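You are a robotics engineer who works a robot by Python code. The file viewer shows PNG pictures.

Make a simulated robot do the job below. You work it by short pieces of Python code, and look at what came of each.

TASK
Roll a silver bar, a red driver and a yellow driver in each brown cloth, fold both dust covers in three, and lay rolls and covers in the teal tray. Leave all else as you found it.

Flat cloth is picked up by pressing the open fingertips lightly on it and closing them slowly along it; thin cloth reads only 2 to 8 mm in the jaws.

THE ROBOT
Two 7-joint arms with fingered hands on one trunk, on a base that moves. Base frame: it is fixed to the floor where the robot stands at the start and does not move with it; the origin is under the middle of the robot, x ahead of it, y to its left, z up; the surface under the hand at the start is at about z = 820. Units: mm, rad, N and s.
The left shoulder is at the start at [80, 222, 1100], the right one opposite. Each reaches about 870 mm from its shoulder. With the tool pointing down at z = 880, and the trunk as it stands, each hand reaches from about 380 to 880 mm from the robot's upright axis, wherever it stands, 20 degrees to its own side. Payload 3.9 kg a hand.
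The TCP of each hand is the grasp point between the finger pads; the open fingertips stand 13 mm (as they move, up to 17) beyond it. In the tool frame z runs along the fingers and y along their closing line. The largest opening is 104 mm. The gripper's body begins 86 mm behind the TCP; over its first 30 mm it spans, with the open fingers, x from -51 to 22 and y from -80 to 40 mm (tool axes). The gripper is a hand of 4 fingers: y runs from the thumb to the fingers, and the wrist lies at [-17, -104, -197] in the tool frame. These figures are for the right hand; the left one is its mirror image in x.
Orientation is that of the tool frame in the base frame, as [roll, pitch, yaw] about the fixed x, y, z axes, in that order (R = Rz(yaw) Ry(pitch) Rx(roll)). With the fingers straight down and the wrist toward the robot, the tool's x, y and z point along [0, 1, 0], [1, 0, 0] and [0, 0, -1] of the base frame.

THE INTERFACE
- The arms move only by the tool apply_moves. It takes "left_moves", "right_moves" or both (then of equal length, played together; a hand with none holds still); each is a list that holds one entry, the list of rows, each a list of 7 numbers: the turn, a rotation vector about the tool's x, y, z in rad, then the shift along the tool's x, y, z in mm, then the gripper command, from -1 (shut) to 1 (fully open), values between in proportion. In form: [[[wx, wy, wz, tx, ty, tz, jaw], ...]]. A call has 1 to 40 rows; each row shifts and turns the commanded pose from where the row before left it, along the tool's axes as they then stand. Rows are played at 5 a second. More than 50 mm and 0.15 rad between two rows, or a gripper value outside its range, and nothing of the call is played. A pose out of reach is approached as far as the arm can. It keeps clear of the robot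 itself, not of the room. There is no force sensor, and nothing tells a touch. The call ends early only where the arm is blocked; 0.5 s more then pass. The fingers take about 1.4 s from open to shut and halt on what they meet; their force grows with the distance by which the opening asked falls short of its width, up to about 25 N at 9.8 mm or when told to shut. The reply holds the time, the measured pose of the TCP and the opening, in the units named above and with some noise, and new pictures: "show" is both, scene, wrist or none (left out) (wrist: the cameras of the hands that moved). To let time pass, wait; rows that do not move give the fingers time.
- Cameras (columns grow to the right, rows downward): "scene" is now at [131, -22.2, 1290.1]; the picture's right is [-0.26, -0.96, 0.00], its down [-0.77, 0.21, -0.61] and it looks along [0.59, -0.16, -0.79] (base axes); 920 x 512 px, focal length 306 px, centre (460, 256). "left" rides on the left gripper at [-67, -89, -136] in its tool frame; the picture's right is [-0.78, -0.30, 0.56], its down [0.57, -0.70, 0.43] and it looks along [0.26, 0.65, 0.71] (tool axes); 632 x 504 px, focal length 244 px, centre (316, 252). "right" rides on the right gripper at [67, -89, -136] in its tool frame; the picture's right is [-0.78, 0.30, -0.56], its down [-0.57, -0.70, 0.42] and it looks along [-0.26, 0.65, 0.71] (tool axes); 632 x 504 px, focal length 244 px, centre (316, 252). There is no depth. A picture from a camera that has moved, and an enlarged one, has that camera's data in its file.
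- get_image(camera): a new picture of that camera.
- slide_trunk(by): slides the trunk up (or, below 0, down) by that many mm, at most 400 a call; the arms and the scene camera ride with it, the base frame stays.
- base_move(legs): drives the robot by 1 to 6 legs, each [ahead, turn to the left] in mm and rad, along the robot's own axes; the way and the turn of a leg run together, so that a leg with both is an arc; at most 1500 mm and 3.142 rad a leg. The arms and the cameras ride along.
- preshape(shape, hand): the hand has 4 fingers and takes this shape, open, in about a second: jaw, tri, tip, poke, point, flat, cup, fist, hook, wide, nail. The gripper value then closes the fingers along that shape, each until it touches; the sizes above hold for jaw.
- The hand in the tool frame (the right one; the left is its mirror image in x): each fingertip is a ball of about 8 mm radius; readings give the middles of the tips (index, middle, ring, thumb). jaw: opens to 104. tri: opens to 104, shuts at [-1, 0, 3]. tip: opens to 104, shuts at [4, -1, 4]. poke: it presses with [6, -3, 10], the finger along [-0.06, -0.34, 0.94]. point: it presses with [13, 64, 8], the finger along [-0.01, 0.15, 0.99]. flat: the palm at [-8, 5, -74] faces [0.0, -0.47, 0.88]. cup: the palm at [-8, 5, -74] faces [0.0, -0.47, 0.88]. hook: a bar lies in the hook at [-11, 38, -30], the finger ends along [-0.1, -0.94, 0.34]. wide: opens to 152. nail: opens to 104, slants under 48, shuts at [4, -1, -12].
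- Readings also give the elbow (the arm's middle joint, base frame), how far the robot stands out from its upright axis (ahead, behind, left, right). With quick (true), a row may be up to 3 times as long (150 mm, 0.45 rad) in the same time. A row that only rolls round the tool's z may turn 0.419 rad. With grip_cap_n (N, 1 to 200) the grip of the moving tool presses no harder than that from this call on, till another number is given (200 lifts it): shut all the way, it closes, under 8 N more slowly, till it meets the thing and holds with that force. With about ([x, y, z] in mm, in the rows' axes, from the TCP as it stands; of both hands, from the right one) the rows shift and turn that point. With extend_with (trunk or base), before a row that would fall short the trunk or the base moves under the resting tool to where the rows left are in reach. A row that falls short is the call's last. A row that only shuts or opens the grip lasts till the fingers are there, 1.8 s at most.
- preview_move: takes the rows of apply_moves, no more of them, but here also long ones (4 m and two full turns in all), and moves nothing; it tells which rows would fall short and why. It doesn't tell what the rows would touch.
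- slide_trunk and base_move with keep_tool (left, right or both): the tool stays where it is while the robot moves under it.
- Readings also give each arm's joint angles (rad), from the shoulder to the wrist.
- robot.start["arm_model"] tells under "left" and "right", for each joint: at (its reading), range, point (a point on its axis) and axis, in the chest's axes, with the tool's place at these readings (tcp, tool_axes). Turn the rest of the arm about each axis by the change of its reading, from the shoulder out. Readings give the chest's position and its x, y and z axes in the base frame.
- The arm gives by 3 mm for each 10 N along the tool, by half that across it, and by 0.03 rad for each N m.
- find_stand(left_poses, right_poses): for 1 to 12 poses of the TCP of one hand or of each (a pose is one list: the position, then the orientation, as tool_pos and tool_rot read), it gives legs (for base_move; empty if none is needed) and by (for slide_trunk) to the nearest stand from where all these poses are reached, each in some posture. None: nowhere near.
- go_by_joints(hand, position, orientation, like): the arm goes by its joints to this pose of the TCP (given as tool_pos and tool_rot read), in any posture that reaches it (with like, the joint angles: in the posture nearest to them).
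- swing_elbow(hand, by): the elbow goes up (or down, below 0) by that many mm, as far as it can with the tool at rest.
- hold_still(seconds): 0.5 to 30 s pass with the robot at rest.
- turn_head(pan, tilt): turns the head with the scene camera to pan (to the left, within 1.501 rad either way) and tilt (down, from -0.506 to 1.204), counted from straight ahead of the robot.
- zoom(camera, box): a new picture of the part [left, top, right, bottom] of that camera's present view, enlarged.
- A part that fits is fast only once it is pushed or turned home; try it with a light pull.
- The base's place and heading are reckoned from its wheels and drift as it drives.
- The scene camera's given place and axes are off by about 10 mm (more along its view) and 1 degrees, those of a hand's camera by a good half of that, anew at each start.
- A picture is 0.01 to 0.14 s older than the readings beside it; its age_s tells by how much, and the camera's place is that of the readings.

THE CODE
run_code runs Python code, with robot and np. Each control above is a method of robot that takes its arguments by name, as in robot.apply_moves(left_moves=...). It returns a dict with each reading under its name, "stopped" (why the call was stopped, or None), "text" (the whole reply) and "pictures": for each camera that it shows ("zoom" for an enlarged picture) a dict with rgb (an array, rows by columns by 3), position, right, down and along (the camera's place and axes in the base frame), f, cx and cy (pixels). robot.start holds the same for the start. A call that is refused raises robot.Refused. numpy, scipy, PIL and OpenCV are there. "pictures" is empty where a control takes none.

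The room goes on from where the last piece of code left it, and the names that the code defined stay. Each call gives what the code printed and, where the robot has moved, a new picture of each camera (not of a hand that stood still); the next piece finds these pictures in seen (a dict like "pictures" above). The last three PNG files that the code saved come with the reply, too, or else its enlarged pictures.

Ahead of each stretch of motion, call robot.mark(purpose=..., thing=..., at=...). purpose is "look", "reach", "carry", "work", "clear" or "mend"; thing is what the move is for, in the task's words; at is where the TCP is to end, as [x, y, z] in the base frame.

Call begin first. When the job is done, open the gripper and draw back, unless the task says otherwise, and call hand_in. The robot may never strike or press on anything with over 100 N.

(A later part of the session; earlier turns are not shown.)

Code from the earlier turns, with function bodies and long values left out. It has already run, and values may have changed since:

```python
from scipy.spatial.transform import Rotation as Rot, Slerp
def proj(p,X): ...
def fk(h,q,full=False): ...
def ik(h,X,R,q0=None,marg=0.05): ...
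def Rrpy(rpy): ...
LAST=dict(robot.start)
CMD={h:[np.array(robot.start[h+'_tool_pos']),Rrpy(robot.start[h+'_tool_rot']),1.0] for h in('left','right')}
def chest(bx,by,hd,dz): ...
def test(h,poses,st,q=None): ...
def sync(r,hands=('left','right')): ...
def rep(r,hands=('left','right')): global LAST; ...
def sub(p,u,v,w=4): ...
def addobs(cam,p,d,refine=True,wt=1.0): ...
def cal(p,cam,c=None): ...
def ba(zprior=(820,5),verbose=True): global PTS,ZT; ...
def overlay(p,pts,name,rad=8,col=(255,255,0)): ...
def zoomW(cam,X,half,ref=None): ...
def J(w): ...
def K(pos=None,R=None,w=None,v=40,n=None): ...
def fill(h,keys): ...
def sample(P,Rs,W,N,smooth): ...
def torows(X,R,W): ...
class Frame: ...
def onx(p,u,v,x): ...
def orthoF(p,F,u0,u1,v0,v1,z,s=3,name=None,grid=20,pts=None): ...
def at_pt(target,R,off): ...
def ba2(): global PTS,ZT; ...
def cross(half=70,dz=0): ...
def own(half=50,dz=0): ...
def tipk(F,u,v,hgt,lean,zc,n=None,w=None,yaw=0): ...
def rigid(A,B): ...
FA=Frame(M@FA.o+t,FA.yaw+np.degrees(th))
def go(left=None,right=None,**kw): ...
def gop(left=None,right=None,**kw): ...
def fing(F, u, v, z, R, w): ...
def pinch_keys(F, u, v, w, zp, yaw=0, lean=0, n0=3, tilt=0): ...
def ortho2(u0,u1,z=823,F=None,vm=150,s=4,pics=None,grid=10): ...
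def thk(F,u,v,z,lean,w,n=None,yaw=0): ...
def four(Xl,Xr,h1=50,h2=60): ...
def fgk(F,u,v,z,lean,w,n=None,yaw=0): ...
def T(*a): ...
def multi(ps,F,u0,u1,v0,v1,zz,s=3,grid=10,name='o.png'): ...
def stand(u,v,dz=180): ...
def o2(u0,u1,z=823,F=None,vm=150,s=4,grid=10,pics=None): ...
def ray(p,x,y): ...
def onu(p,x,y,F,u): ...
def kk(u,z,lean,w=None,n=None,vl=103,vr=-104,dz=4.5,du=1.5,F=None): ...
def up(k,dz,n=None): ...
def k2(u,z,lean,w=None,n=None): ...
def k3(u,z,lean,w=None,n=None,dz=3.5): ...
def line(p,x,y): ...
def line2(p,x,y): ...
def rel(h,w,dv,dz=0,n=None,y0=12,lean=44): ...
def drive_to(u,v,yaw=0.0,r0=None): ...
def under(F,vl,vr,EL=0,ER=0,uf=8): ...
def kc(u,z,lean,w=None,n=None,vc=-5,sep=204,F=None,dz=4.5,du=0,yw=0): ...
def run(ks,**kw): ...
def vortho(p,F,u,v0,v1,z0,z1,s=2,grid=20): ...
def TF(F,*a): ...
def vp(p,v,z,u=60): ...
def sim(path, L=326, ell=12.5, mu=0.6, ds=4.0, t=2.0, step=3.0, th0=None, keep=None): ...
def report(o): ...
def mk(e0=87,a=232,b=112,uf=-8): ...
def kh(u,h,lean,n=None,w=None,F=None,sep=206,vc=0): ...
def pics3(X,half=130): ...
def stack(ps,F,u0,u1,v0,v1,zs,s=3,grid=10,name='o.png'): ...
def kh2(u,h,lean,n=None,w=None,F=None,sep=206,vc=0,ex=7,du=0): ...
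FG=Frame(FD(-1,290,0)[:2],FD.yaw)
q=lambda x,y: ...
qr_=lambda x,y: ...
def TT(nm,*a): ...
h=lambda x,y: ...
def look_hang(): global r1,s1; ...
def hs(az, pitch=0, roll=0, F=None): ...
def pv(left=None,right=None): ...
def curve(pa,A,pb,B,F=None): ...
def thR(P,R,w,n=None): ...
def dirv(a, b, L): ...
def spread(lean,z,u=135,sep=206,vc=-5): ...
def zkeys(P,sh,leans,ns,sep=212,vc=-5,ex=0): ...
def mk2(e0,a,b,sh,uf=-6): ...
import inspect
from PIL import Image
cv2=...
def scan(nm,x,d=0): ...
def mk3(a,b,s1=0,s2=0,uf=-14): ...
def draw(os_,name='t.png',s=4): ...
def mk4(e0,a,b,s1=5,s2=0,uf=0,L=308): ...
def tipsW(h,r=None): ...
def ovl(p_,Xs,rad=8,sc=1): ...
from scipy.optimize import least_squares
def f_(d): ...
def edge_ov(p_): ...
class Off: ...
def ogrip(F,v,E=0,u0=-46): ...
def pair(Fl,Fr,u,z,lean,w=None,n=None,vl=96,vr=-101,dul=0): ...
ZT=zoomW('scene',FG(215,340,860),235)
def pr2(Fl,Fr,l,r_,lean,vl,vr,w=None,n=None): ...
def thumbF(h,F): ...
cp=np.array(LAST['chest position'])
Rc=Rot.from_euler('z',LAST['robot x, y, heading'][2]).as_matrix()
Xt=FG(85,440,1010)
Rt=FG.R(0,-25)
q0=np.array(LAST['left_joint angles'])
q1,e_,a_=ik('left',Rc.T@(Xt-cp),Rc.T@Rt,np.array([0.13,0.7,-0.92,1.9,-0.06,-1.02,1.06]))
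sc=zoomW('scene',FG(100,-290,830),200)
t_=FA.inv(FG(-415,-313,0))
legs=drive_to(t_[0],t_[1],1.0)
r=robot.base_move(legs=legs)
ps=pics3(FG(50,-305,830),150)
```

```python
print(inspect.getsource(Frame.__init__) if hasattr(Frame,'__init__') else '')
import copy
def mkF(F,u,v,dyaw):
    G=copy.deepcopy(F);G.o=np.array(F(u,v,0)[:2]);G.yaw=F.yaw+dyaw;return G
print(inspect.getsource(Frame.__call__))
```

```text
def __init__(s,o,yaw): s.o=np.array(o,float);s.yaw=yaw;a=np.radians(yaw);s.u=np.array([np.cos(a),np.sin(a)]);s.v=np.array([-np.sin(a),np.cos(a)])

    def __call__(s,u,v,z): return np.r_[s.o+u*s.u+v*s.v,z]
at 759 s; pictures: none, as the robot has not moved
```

```python
FR=Frame(FG(-2,-295,0)[:2],FG.yaw+0.4);FRl=Off(FR,(0,0,4))
vl,vr=99,-100
L=[fgk(FRl,44,vl+4,905,-25,70,n=4),fgk(FRl,42,vl,856,-25,70,n=3)]
R_=[fgk(FR,44,vr-4,895,-25,70,n=4),fgk(FR,42,vr,856,-25,70,n=3)]
robot.mark(purpose="reach",thing="red dust cover",at=[float(x) for x in L[-1]['pos']])
r=gop(left=L,right=R_)
ps=pics3(FR(40,0,830),120)
orthoF(ps[0],FR,-50,120,-170,170,824,s=4,name='s.png',grid=10)
TL,TR=tipsW('left'),tipsW('right')
def edge_ov(p_,F,s=1.5):
    im=cv2.resize(p_['rgb'],None,fx=s,fy=s)
    for z_,c in((822,(255,255,0)),(797,(0,0,255))):
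        for v_ in range(-300,300,10):
            X=F(0,v_,z_)
            if (X-p_['position'])@p_['along']>10:
                t=np.array(proj(p_,X))*s;cv2.circle(im,(int(t[0]),int(t[1])),1,c,-1)
    return im
Image.fromarray(np.hstack([edge_ov(ps[1],FR),edge_ov(ps[2],FR)])).save('h.png')
a_=zoomW('right',TL[1],45);b_=zoomW('left',TR[1],45)
Image.fromarray(np.hstack([ovl(a_,TL),ovl(b_,TR)])).save('x.png')
```

```text
t 761.0 stopped None chest [-132.8, -101.7, 1395.3]
  left [277.3 -33.7 837.1] d [-0.37  0.24 -0.35] dR [ 0.2  0.1 -0.1] w 68.5 elb [-56.0, 254.9, 1140.2] q [-0.11, 0.588, -1.059, 1.524, -1.227, -0.803, 1.963]
    tips [[-11.1, 42.3, 3.9], [11.7, 43.1, 4.5], [33.5, 42.0, 1.3], [0.0, -44.5, 2.3]] z [851.3, 851.2, 853.7, 816.3]
  right [ 254.9 -231.7  841.5] d [-0.   -0.06  0.05] dR [-0.1 -0.1 -0. ] w 72.0 elb [41.0, -497.2, 1187.1] q [0.483, 0.714, -1.829, 1.606, -0.742, -1.33, 2.293]
    tips [[10.7, 42.0, 4.5], [-10.2, 41.9, 3.4], [-32.7, 41.4, 0.4], [-0.1, -42.8, 2.3]] z [855.3, 856.2, 858.8, 821.2]
at 761 s; pictures: scene, right, left, s.png, h.png, x.png
```

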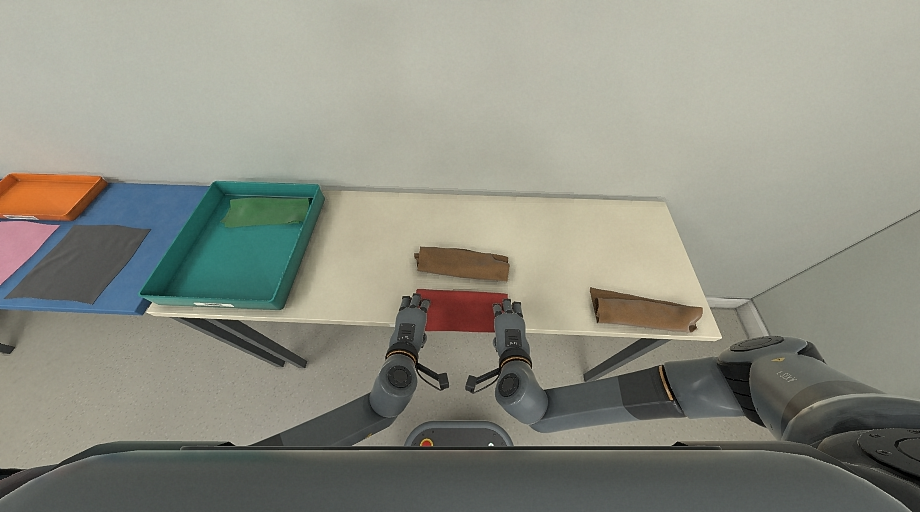

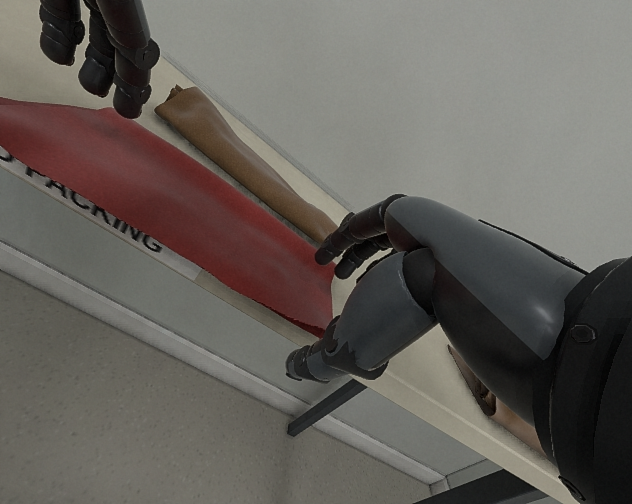

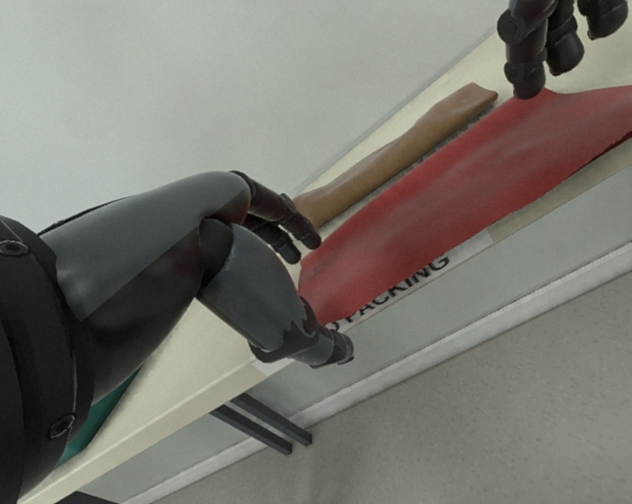

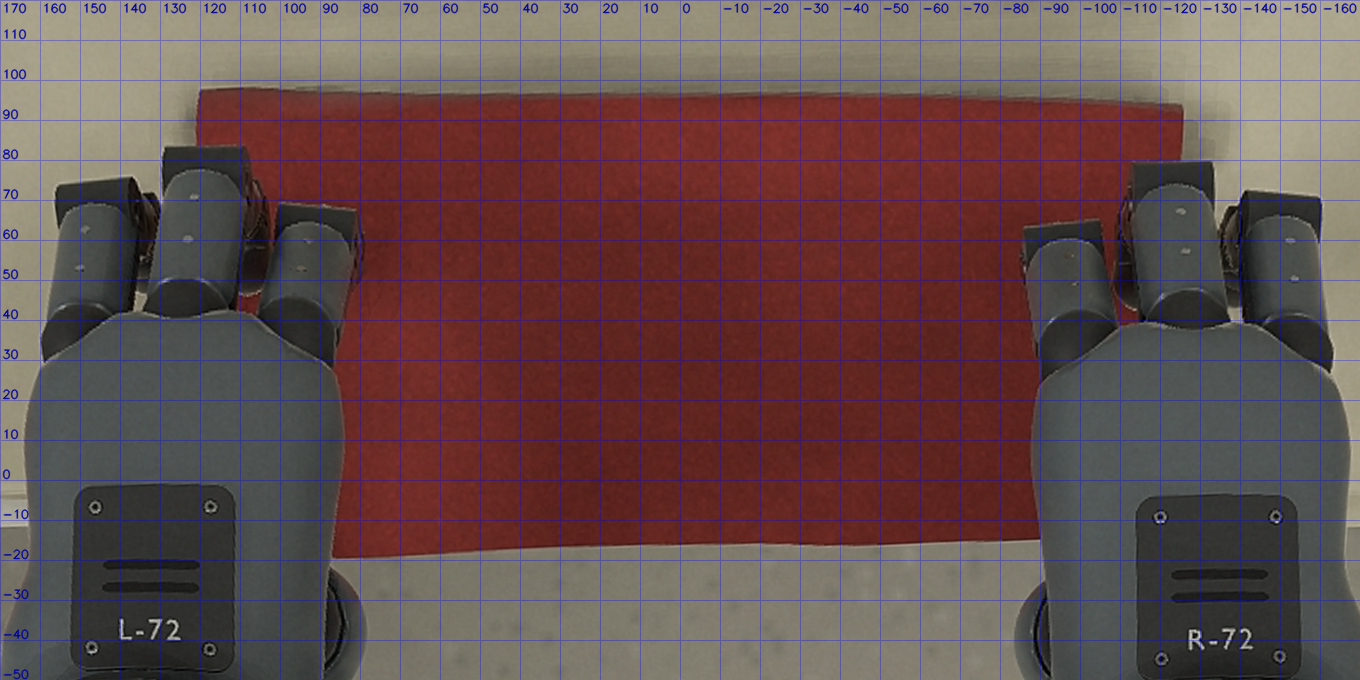

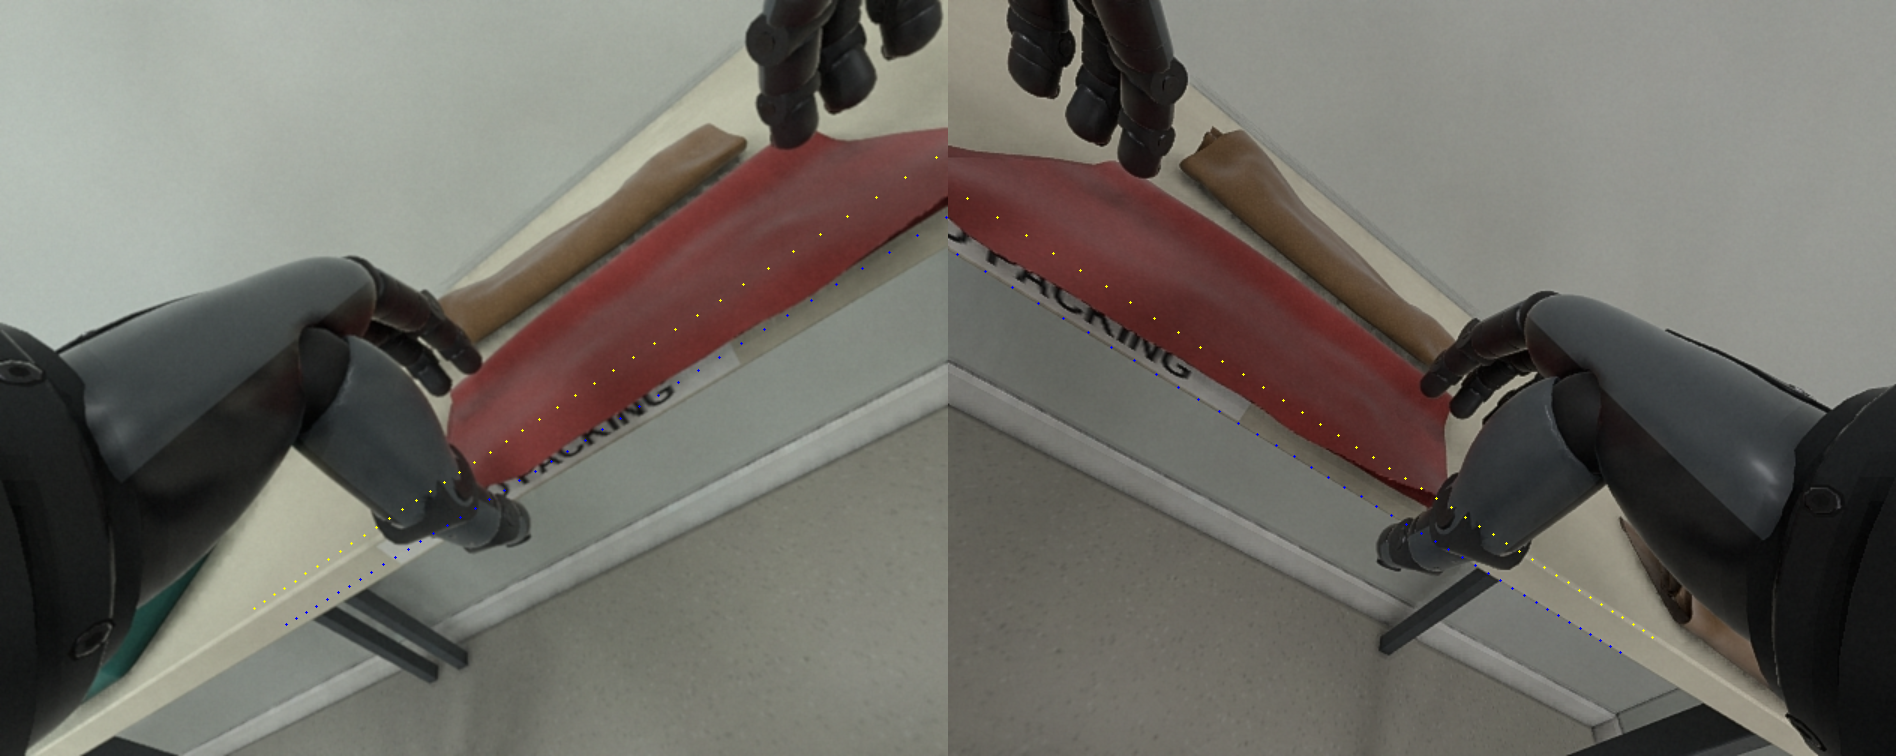

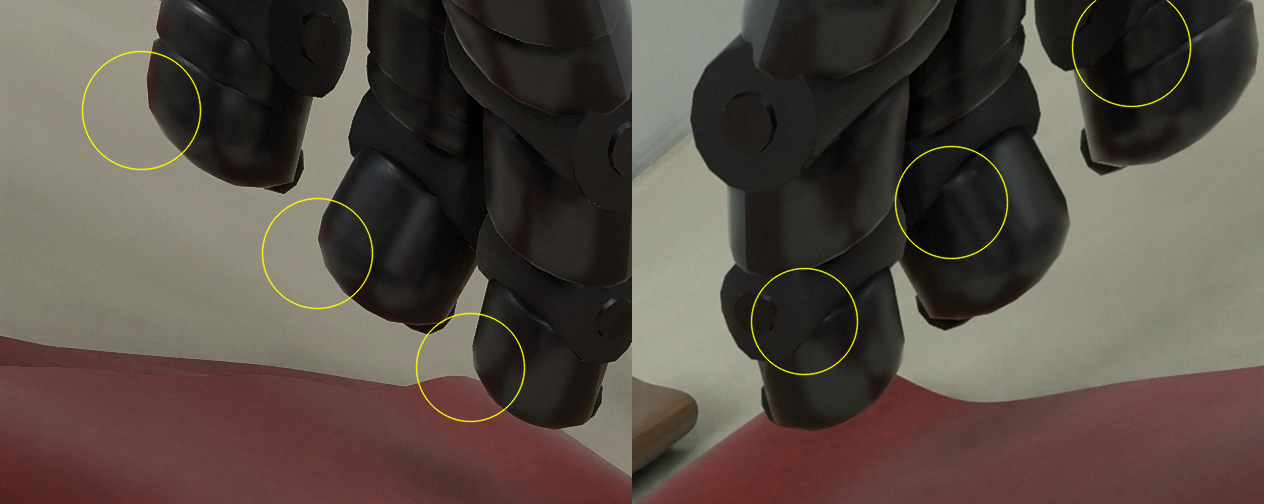

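```python
def fitoff(a_,b_,oa,ob):
    def f_(d):
        D=FG(*d)-FG(0,0,0);e=[]
        for X,t in zip(TL[:2],oa): e+=list(np.array(proj(a_,X+D))-t)
        for X,t in zip(TR[:2],ob): e+=list(np.array(proj(b_,X-D))-t)
        return e
    s_=least_squares(f_,[0,0,0.]);print(s_.x.round(1),s_.fun.round(0));return s_.x
d_=fitoff(a_,b_,[(540,368),(394,256)],[(200,368),(355,252)])
FRl=Off(FR,(5,-3.5,5))
vl,vr=98,-99
L=[fgk(FRl,42,vl,831,-25,70,n=3),K(n=1),fgk(FRl,31,vl,831,-25,70,n=3),fgk(FRl,29,vl,847,-31,70,n=2)]+ogrip(FRl,vl,u0=-40)
R_=[fgk(FR,42,vr,831.5,-25,70,n=3),K(n=1),fgk(FR,33,vr,831.5,-25,70,n=3),fgk(FR,31,vr,847,-31,70,n=2)]+ogrip(FR,vr,u0=-38)
robot.mark(purpose="reach",thing="red dust cover",at=[float(x) for x in L[-2]['pos']])
print(pv(L,R_))
r=gop(left=L[:7],right=R_[:7])
a_=zoomW('left',FR(-15,98,820),50);b_=zoomW('right',FR(-10,-99,825),50)
c_=zoomW('right',FR(-10,95,825),50);d_=zoomW('left',FR(-20,-101,818),50)
Image.fromarray(np.vstack([np.hstack([a_['rgb'],b_['rgb']]),np.hstack([c_['rgb'],d_['rgb']])])).save('h.png')
orthoF(zoomW('scene',FR(40,0,830),120),FR,-50,120,-170,170,824,s=4,name='s.png',grid=10)
```

```text
[ 7.6 -3.8  4.9] [ 4. -7.  5. -5. -3. -3. -6. -8.]
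every row is in reach
t 764.9 stopped None chest [-133.2, -101.8, 1395.7]
  left [282.4 -31.8 832.6] d [-0.69  0.25  0.54] dR [ 0.   0.1 -0.1] w 43.0 elb [-44.0, 248.1, 1137.0] q [-0.065, 0.565, -1.107, 1.356, -1.525, -0.909, 2.285]
    tips [[-8.8, 27.9, 4.0], [10.7, 31.5, 3.5], [32.1, 26.2, -0.7], [0.0, -29.6, 3.1]] z [845.7, 848.2, 848.5, 812.7]
  right [ 265.1 -231.3  837.6] d [-0.02  0.51  0.54] dR [-0.1 -0.   0.1] w 42.6 elb [38.0, -475.0, 1170.0] q [0.461, 0.62, -1.859, 1.417, -0.892, -1.429, 2.416]
    tips [[9.2, 28.1, 3.8], [-11.2, 30.3, 4.0], [-31.2, 26.4, -0.3], [-0.2, -28.4, 2.6]] z [851.0, 852.2, 853.4, 818.8]
at 765 s; pictures: scene, right, left, h.png, s.png
```

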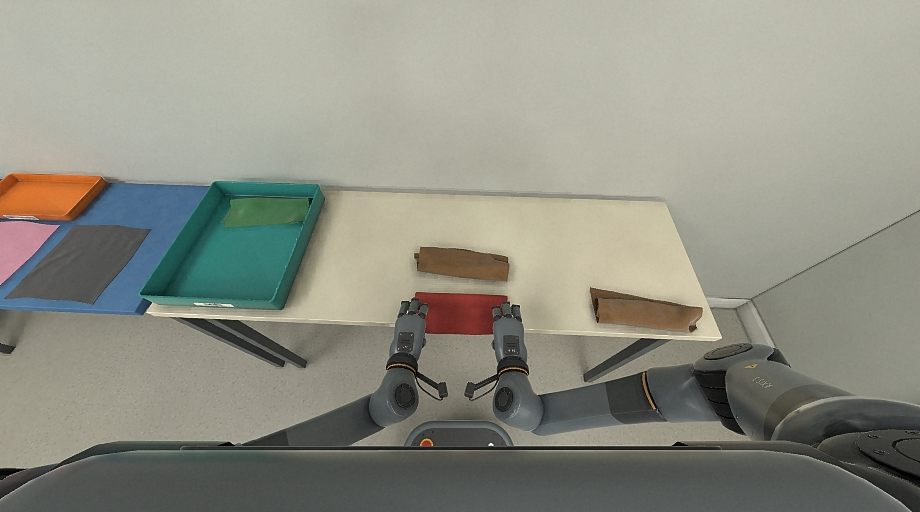

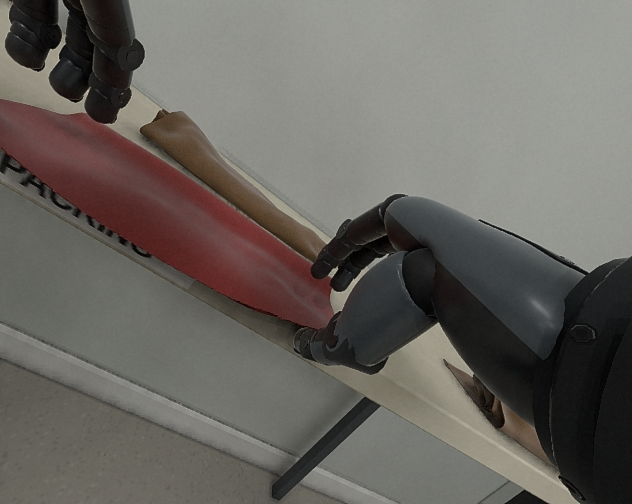

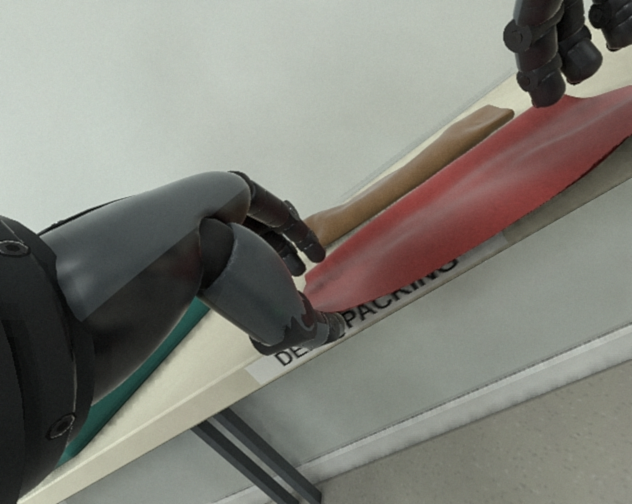

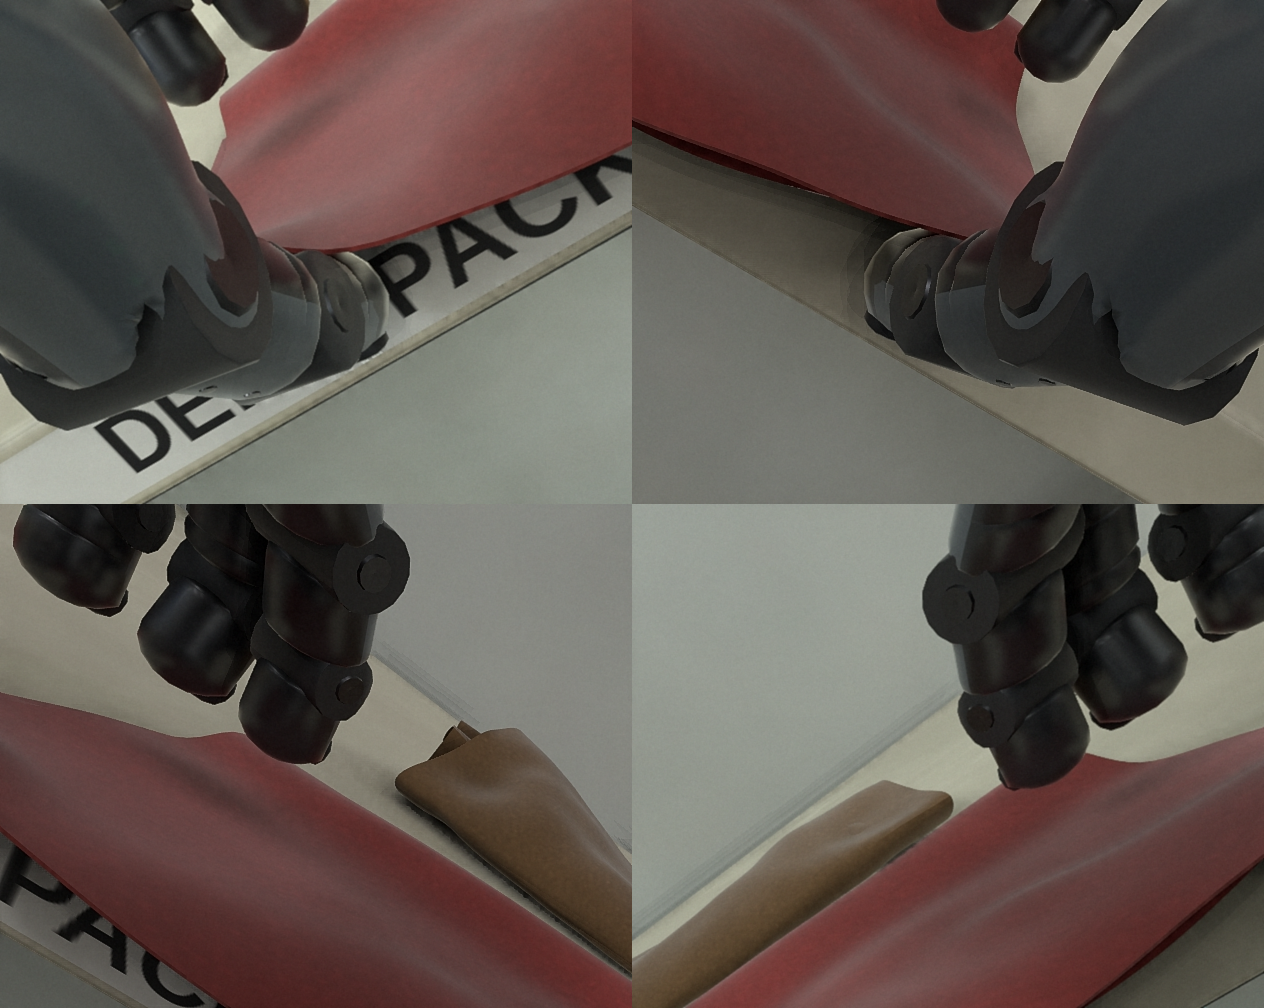

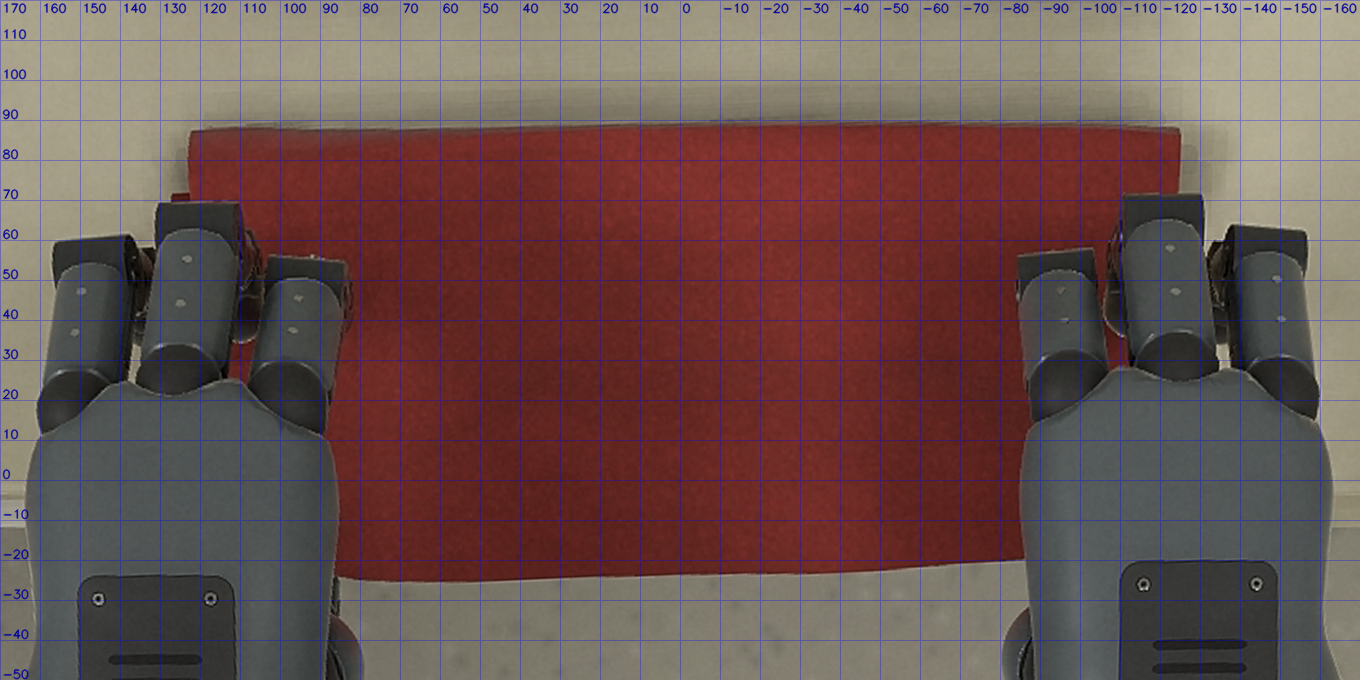

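```python
L=ogrip(FRl,vl,E=2)[3:];R_=ogrip(FR,vr,E=1)[3:]
r=gop(left=L,right=R_,grip_cap_n=15)
four(CMD['left'][0],CMD['right'][0],45,60)
```

```text
t 767.6 stopped None chest [-132.8, -101.7, 1395.7]
  left [283.8 -31.9 837.2] d [0.31 0.2  0.39] dR [ 0.2  0.1 -0.1] w 0.0 elb [-57.0, 253.3, 1140.0] q [-0.117, 0.578, -1.03, 1.525, -1.199, -0.771, 1.925]
    tips [[-7.2, 4.7, 4.6], [10.9, 5.1, 5.1], [28.3, 0.1, 0.6], [0.7, -11.9, 3.9]] z [834.9, 834.6, 836.8, 828.8]
  right [ 264.5 -231.7  841.8] d [-0.03  0.04 -0.01] dR [-0.1  0.   0.1] w 0.0 elb [43.9, -496.9, 1189.1] q [0.494, 0.717, -1.808, 1.606, -0.716, -1.297, 2.274]
    tips [[7.0, 3.6, 5.0], [-11.3, 4.8, 4.4], [-28.6, 1.2, 1.0], [0.3, -12.2, 3.9]] z [838.7, 839.7, 841.4, 833.3]
at 768 s; pictures: scene, right, left, x.png
```

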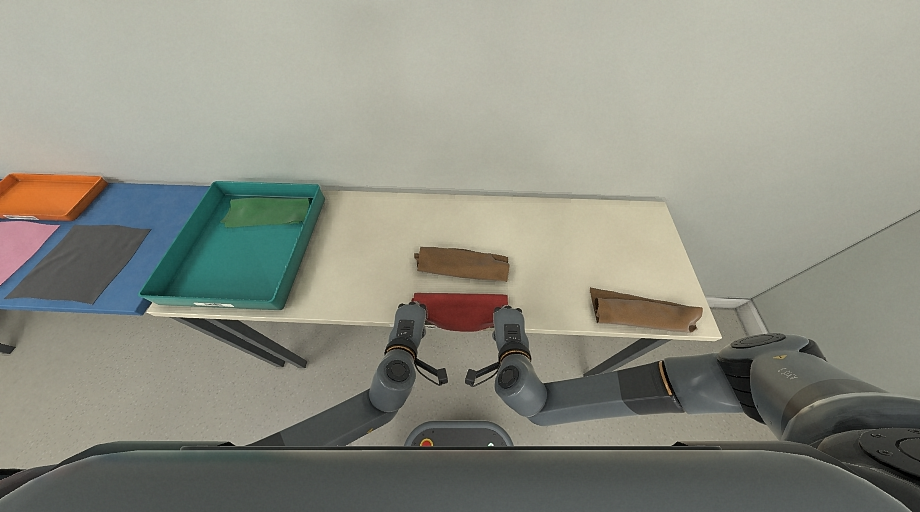

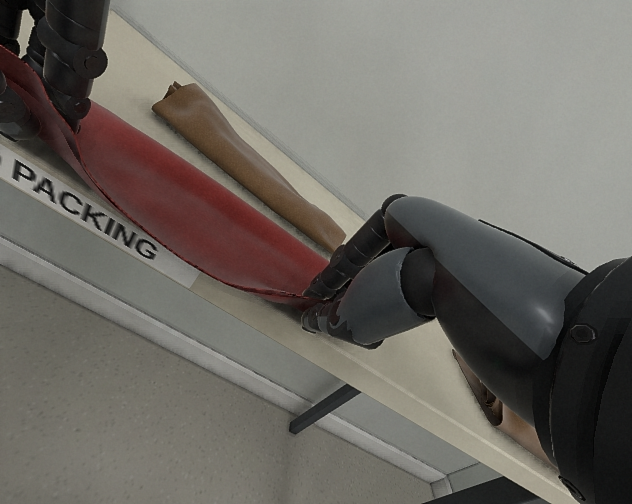

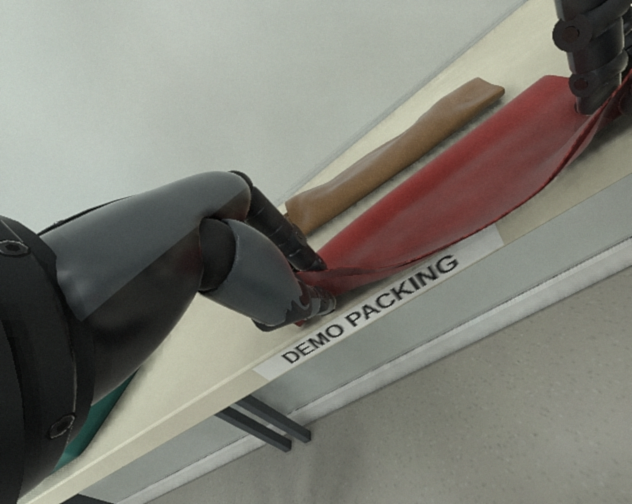

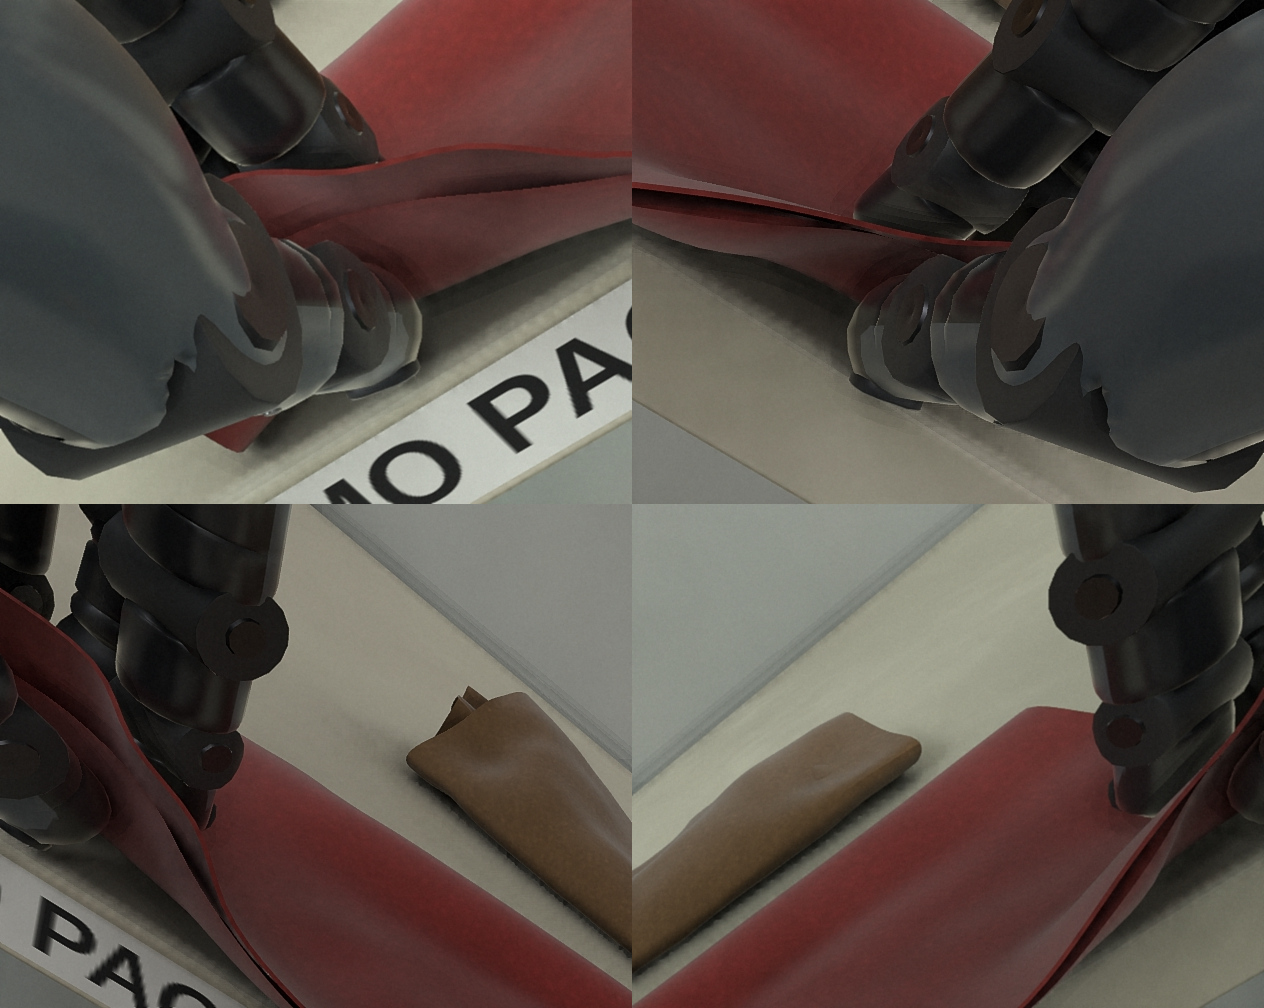

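```python
ks=[pair(FRl,FR,20,872,-27,n=3,vl=97.5,vr=-98.5),pair(FRl,FR,42,930,-30,n=3,vl=97,vr=-98),pair(FRl,FR,50,1000,-30,n=4,vl=97,vr=-98)]
robot.mark(purpose="carry",thing="red dust cover",at=[float(x) for x in ks[-1][0]['pos']])
r=run(ks)
four(CMD['left'][0]+[0,0,-35],CMD['right'][0]+[0,0,-35],85,90)
RA0=zoomW('scene',FR(175,0,840),120)
```

```text
t 770.4 stopped None chest [-132.9, -101.8, 1395.6]
  left [321.1 -38.  995.1] d [-0.11 -0.55  0.1 ] dR [ 0.   0.  -0.1] w 0.0 elb [-56.9, 281.9, 1157.0] q [-0.133, 0.689, -0.944, 2.002, -0.949, -0.908, 1.534]
    tips [[-7.2, 4.7, 4.6], [10.9, 5.1, 5.1], [28.3, 0.1, 0.6], [0.6, -10.8, 3.5]] z [993.5, 993.2, 994.6, 986.7]
  right [ 303.8 -235.  1000. ] d [0.33 0.22 0.  ] dR [-0.2 -0.1  0.3] w 0.0 elb [62.1, -544.0, 1251.1] q [0.637, 0.951, -1.724, 2.075, -0.644, -1.443, 2.049]
    tips [[6.8, 2.9, 3.8], [-11.1, 5.0, 4.7], [-28.6, 1.2, 1.0], [0.3, -12.2, 3.9]] z [998.1, 998.5, 999.8, 990.5]
at 775 s; pictures: scene, right, left, x.png
```

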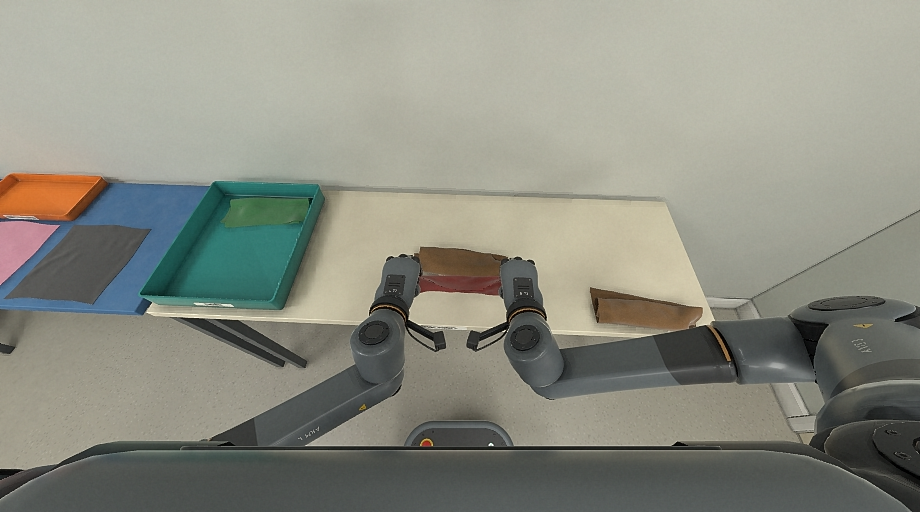

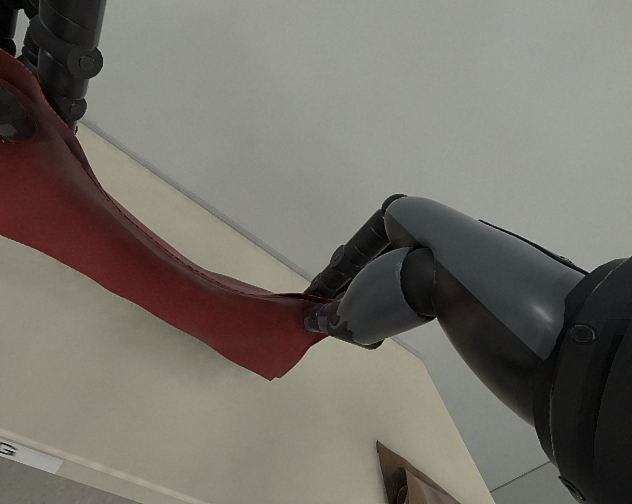

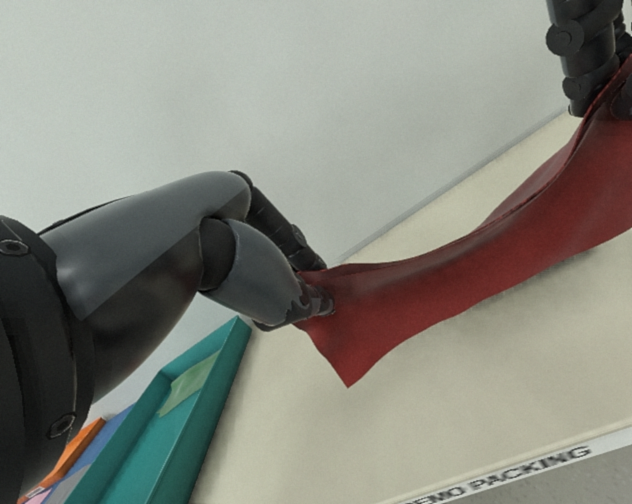

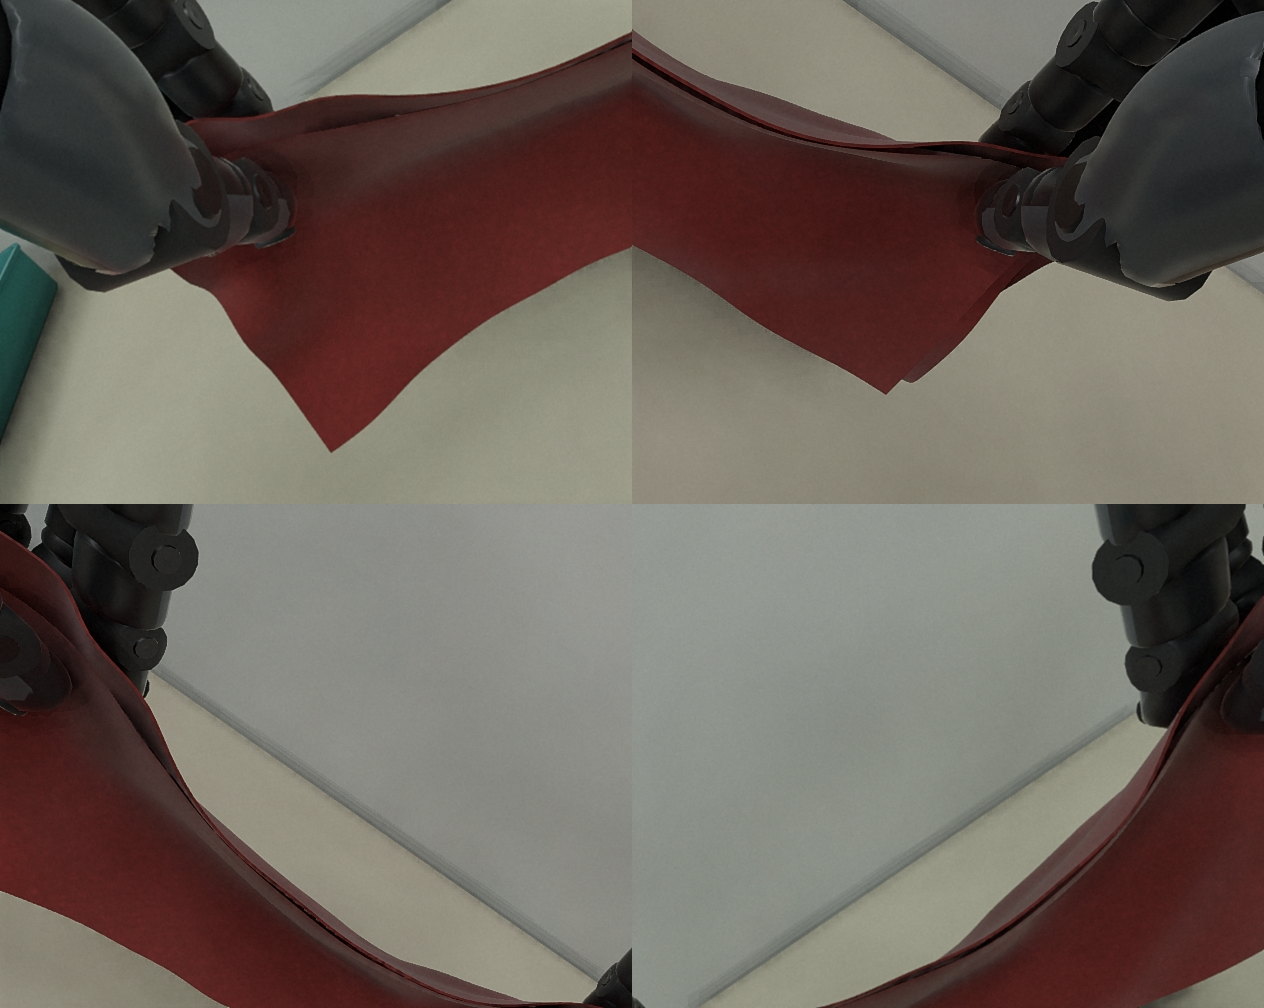

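```python
t_=FA.inv(FG(-385,346,0));legs=drive_to(t_[0],t_[1],1.5);print(legs)
robot.mark(purpose="carry",thing="red dust cover",at=[float(x) for x in FG(65,445,995)])
r=robot.base_move(legs=legs);sync(r);rep(r);print(r['robot x, y, heading'],FG.inv(np.r_[r['robot x, y, heading'][:2],0]))
def trayview(F,v0=120,v1=560,zs=(877,825)):
    global ZT
    ZT=zoomW('scene',F(215,(v0+v1)/2,860),235)
    Image.fromarray(np.hstack([np.array((orthoF(ZT,F,-40,470,v0,v1,z_,s=2,name='/tmp/a.jpg',grid=20),Image.open('/tmp/a.jpg').convert('RGB'))[1]) for z_ in zs])).save('o.png')
trayview(FG)
```

```text
[[0, 1.4977156784400085], [658.1929703387215, 0], [0, -1.53910252454843]]
t 785.7 stopped None chest [-19.3, 536.6, 1395.3]
  left [438.8 558.1 994.5] d [0. 0. 0.] dR [0. 0. 0.] w 0.0 elb [91.0, 911.0, 1156.9] q [-0.134, 0.686, -0.942, 2.0, -0.951, -0.906, 1.534]
    tips [[-7.2, 4.7, 4.6], [10.9, 4.2, 5.2], [28.3, 0.1, 0.6], [-0.5, -11.1, 2.9]] z [992.9, 992.1, 994.0, 986.4]
  right [ 402.7  363.4 1000.1] d [0. 0. 0.] dR [0. 0. 0.] w 0.0 elb [132.2, 79.0, 1249.8] q [0.63, 0.951, -1.717, 2.077, -0.646, -1.443, 2.051]
    tips [[6.8, 2.9, 3.8], [-11.5, 3.0, 4.9], [-28.6, 1.2, 1.0], [-0.6, -10.6, 4.3]] z [998.3, 997.4, 999.8, 991.1]
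[-18.9, 535.8, -0.168] [-364.85  333.56    0.  ]
at 786 s; pictures: scene, right, left, o.png
```

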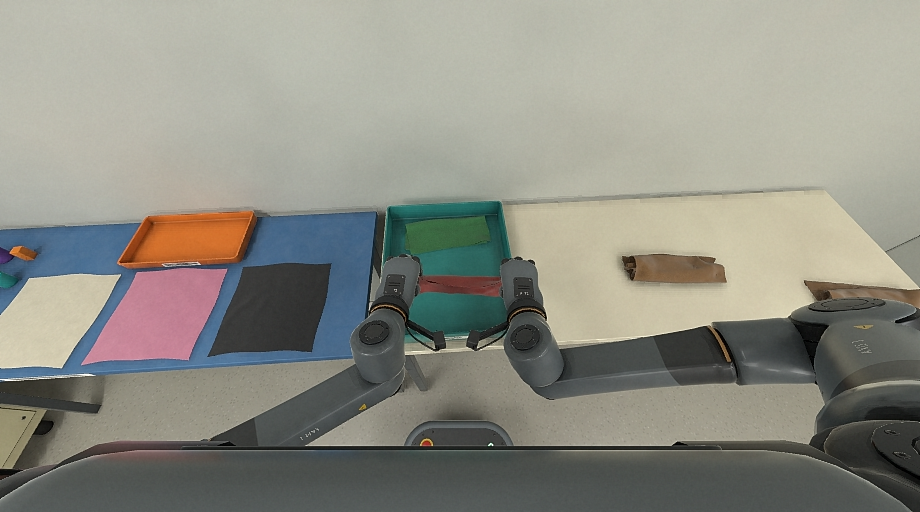

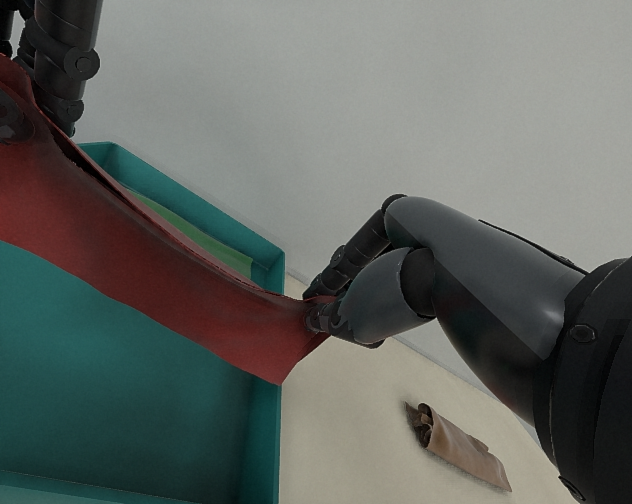

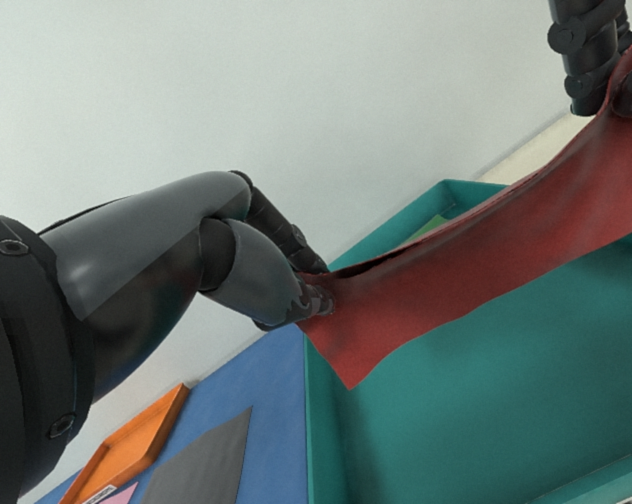

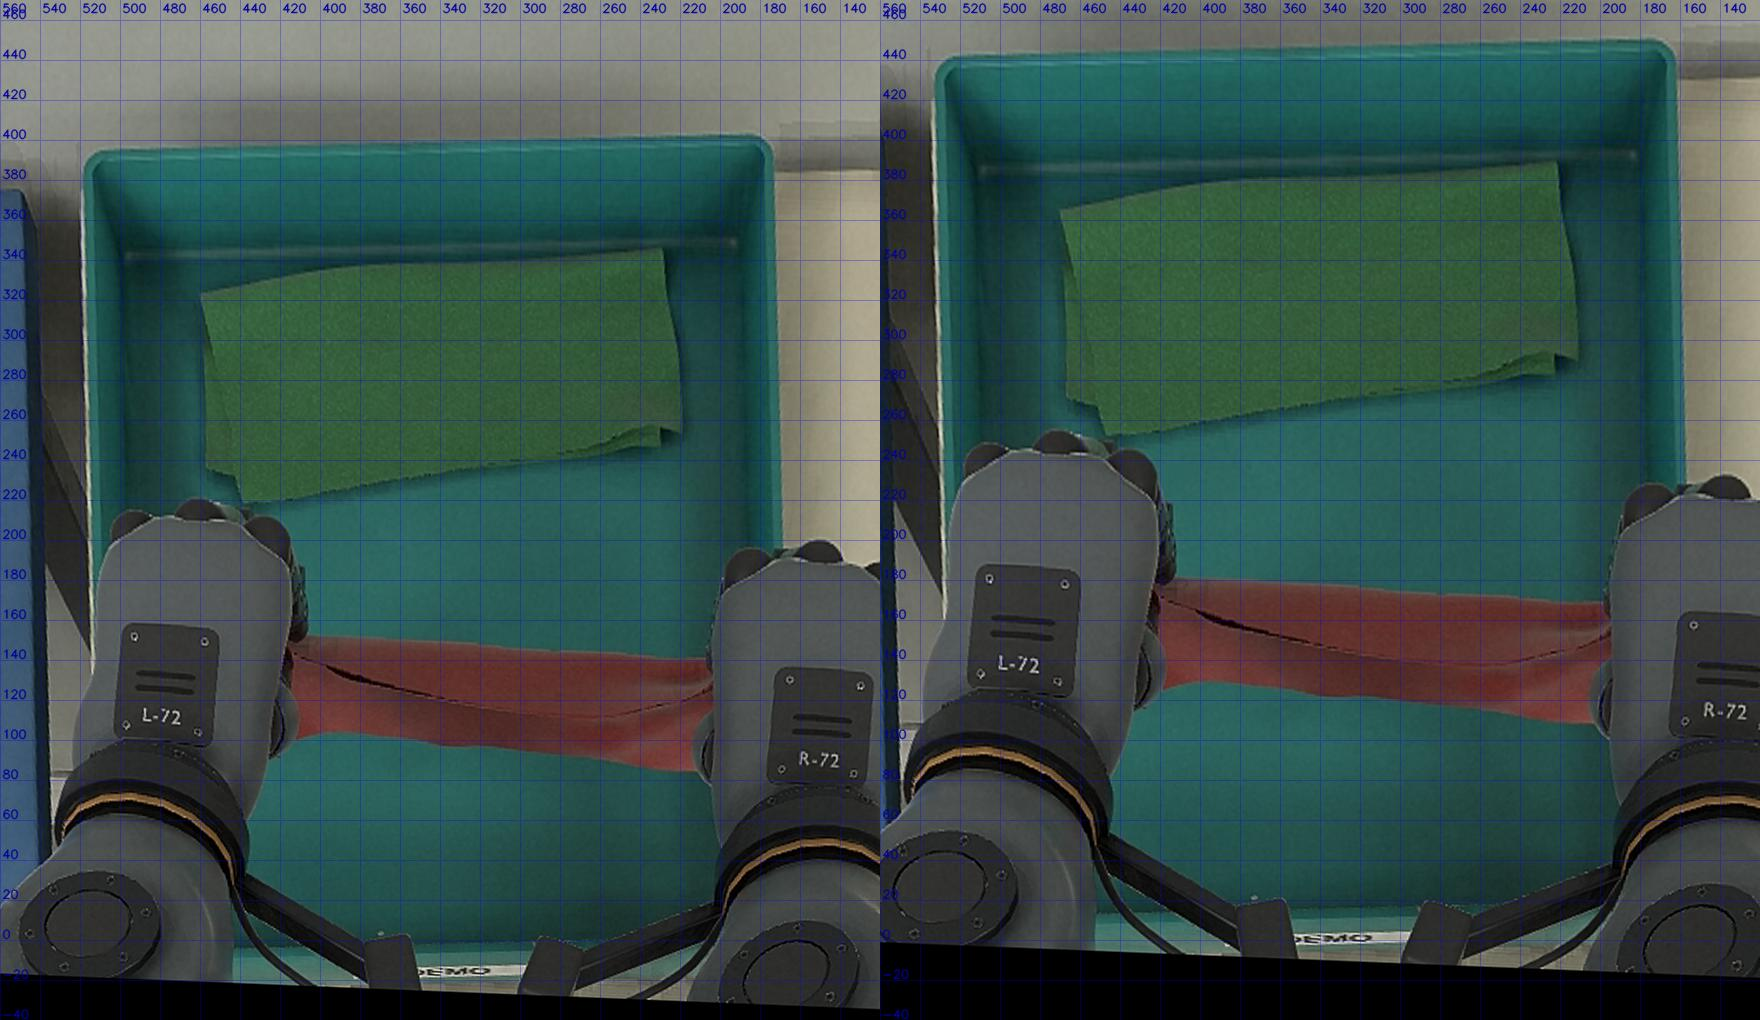

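```python
FT=Frame(FG(-16.6,335.9,0)[:2],FG.yaw+1.39);FTl=Off(FT,(5,-3.5,5))
pl=cal(robot.get_image(camera='left')['pictures']['left'],'left');pr=cal(robot.get_image(camera='right')['pictures']['right'],'right')
print(FTl.inv(CMD['left'][0]),FT.inv(CMD['right'][0]))
for u_ in (90,100,110): print(u_,onu(pl,352,390,FT,u_+16-5)+[5,-3.5,5],onu(pr,280,386,FT,u_))
for xy in[(430,660),(700,700),(200,690)]: pass
four(CMD['left'][0],CMD['right'][0],45,60)
trayview(FT,-220,220)
```

```text
[110.16  69.3  999.5 ] [  88.16 -124.49 1000.1 ]
90 [106.  105.8 904.9] [  90.  -154.   906.6]
100 [116.  111.  894.1] [ 100.  -162.1  894.6]
110 [126.  116.3 883.3] [ 110.  -170.2  882.5]
at 786 s; pictures: x.png, o.png
```

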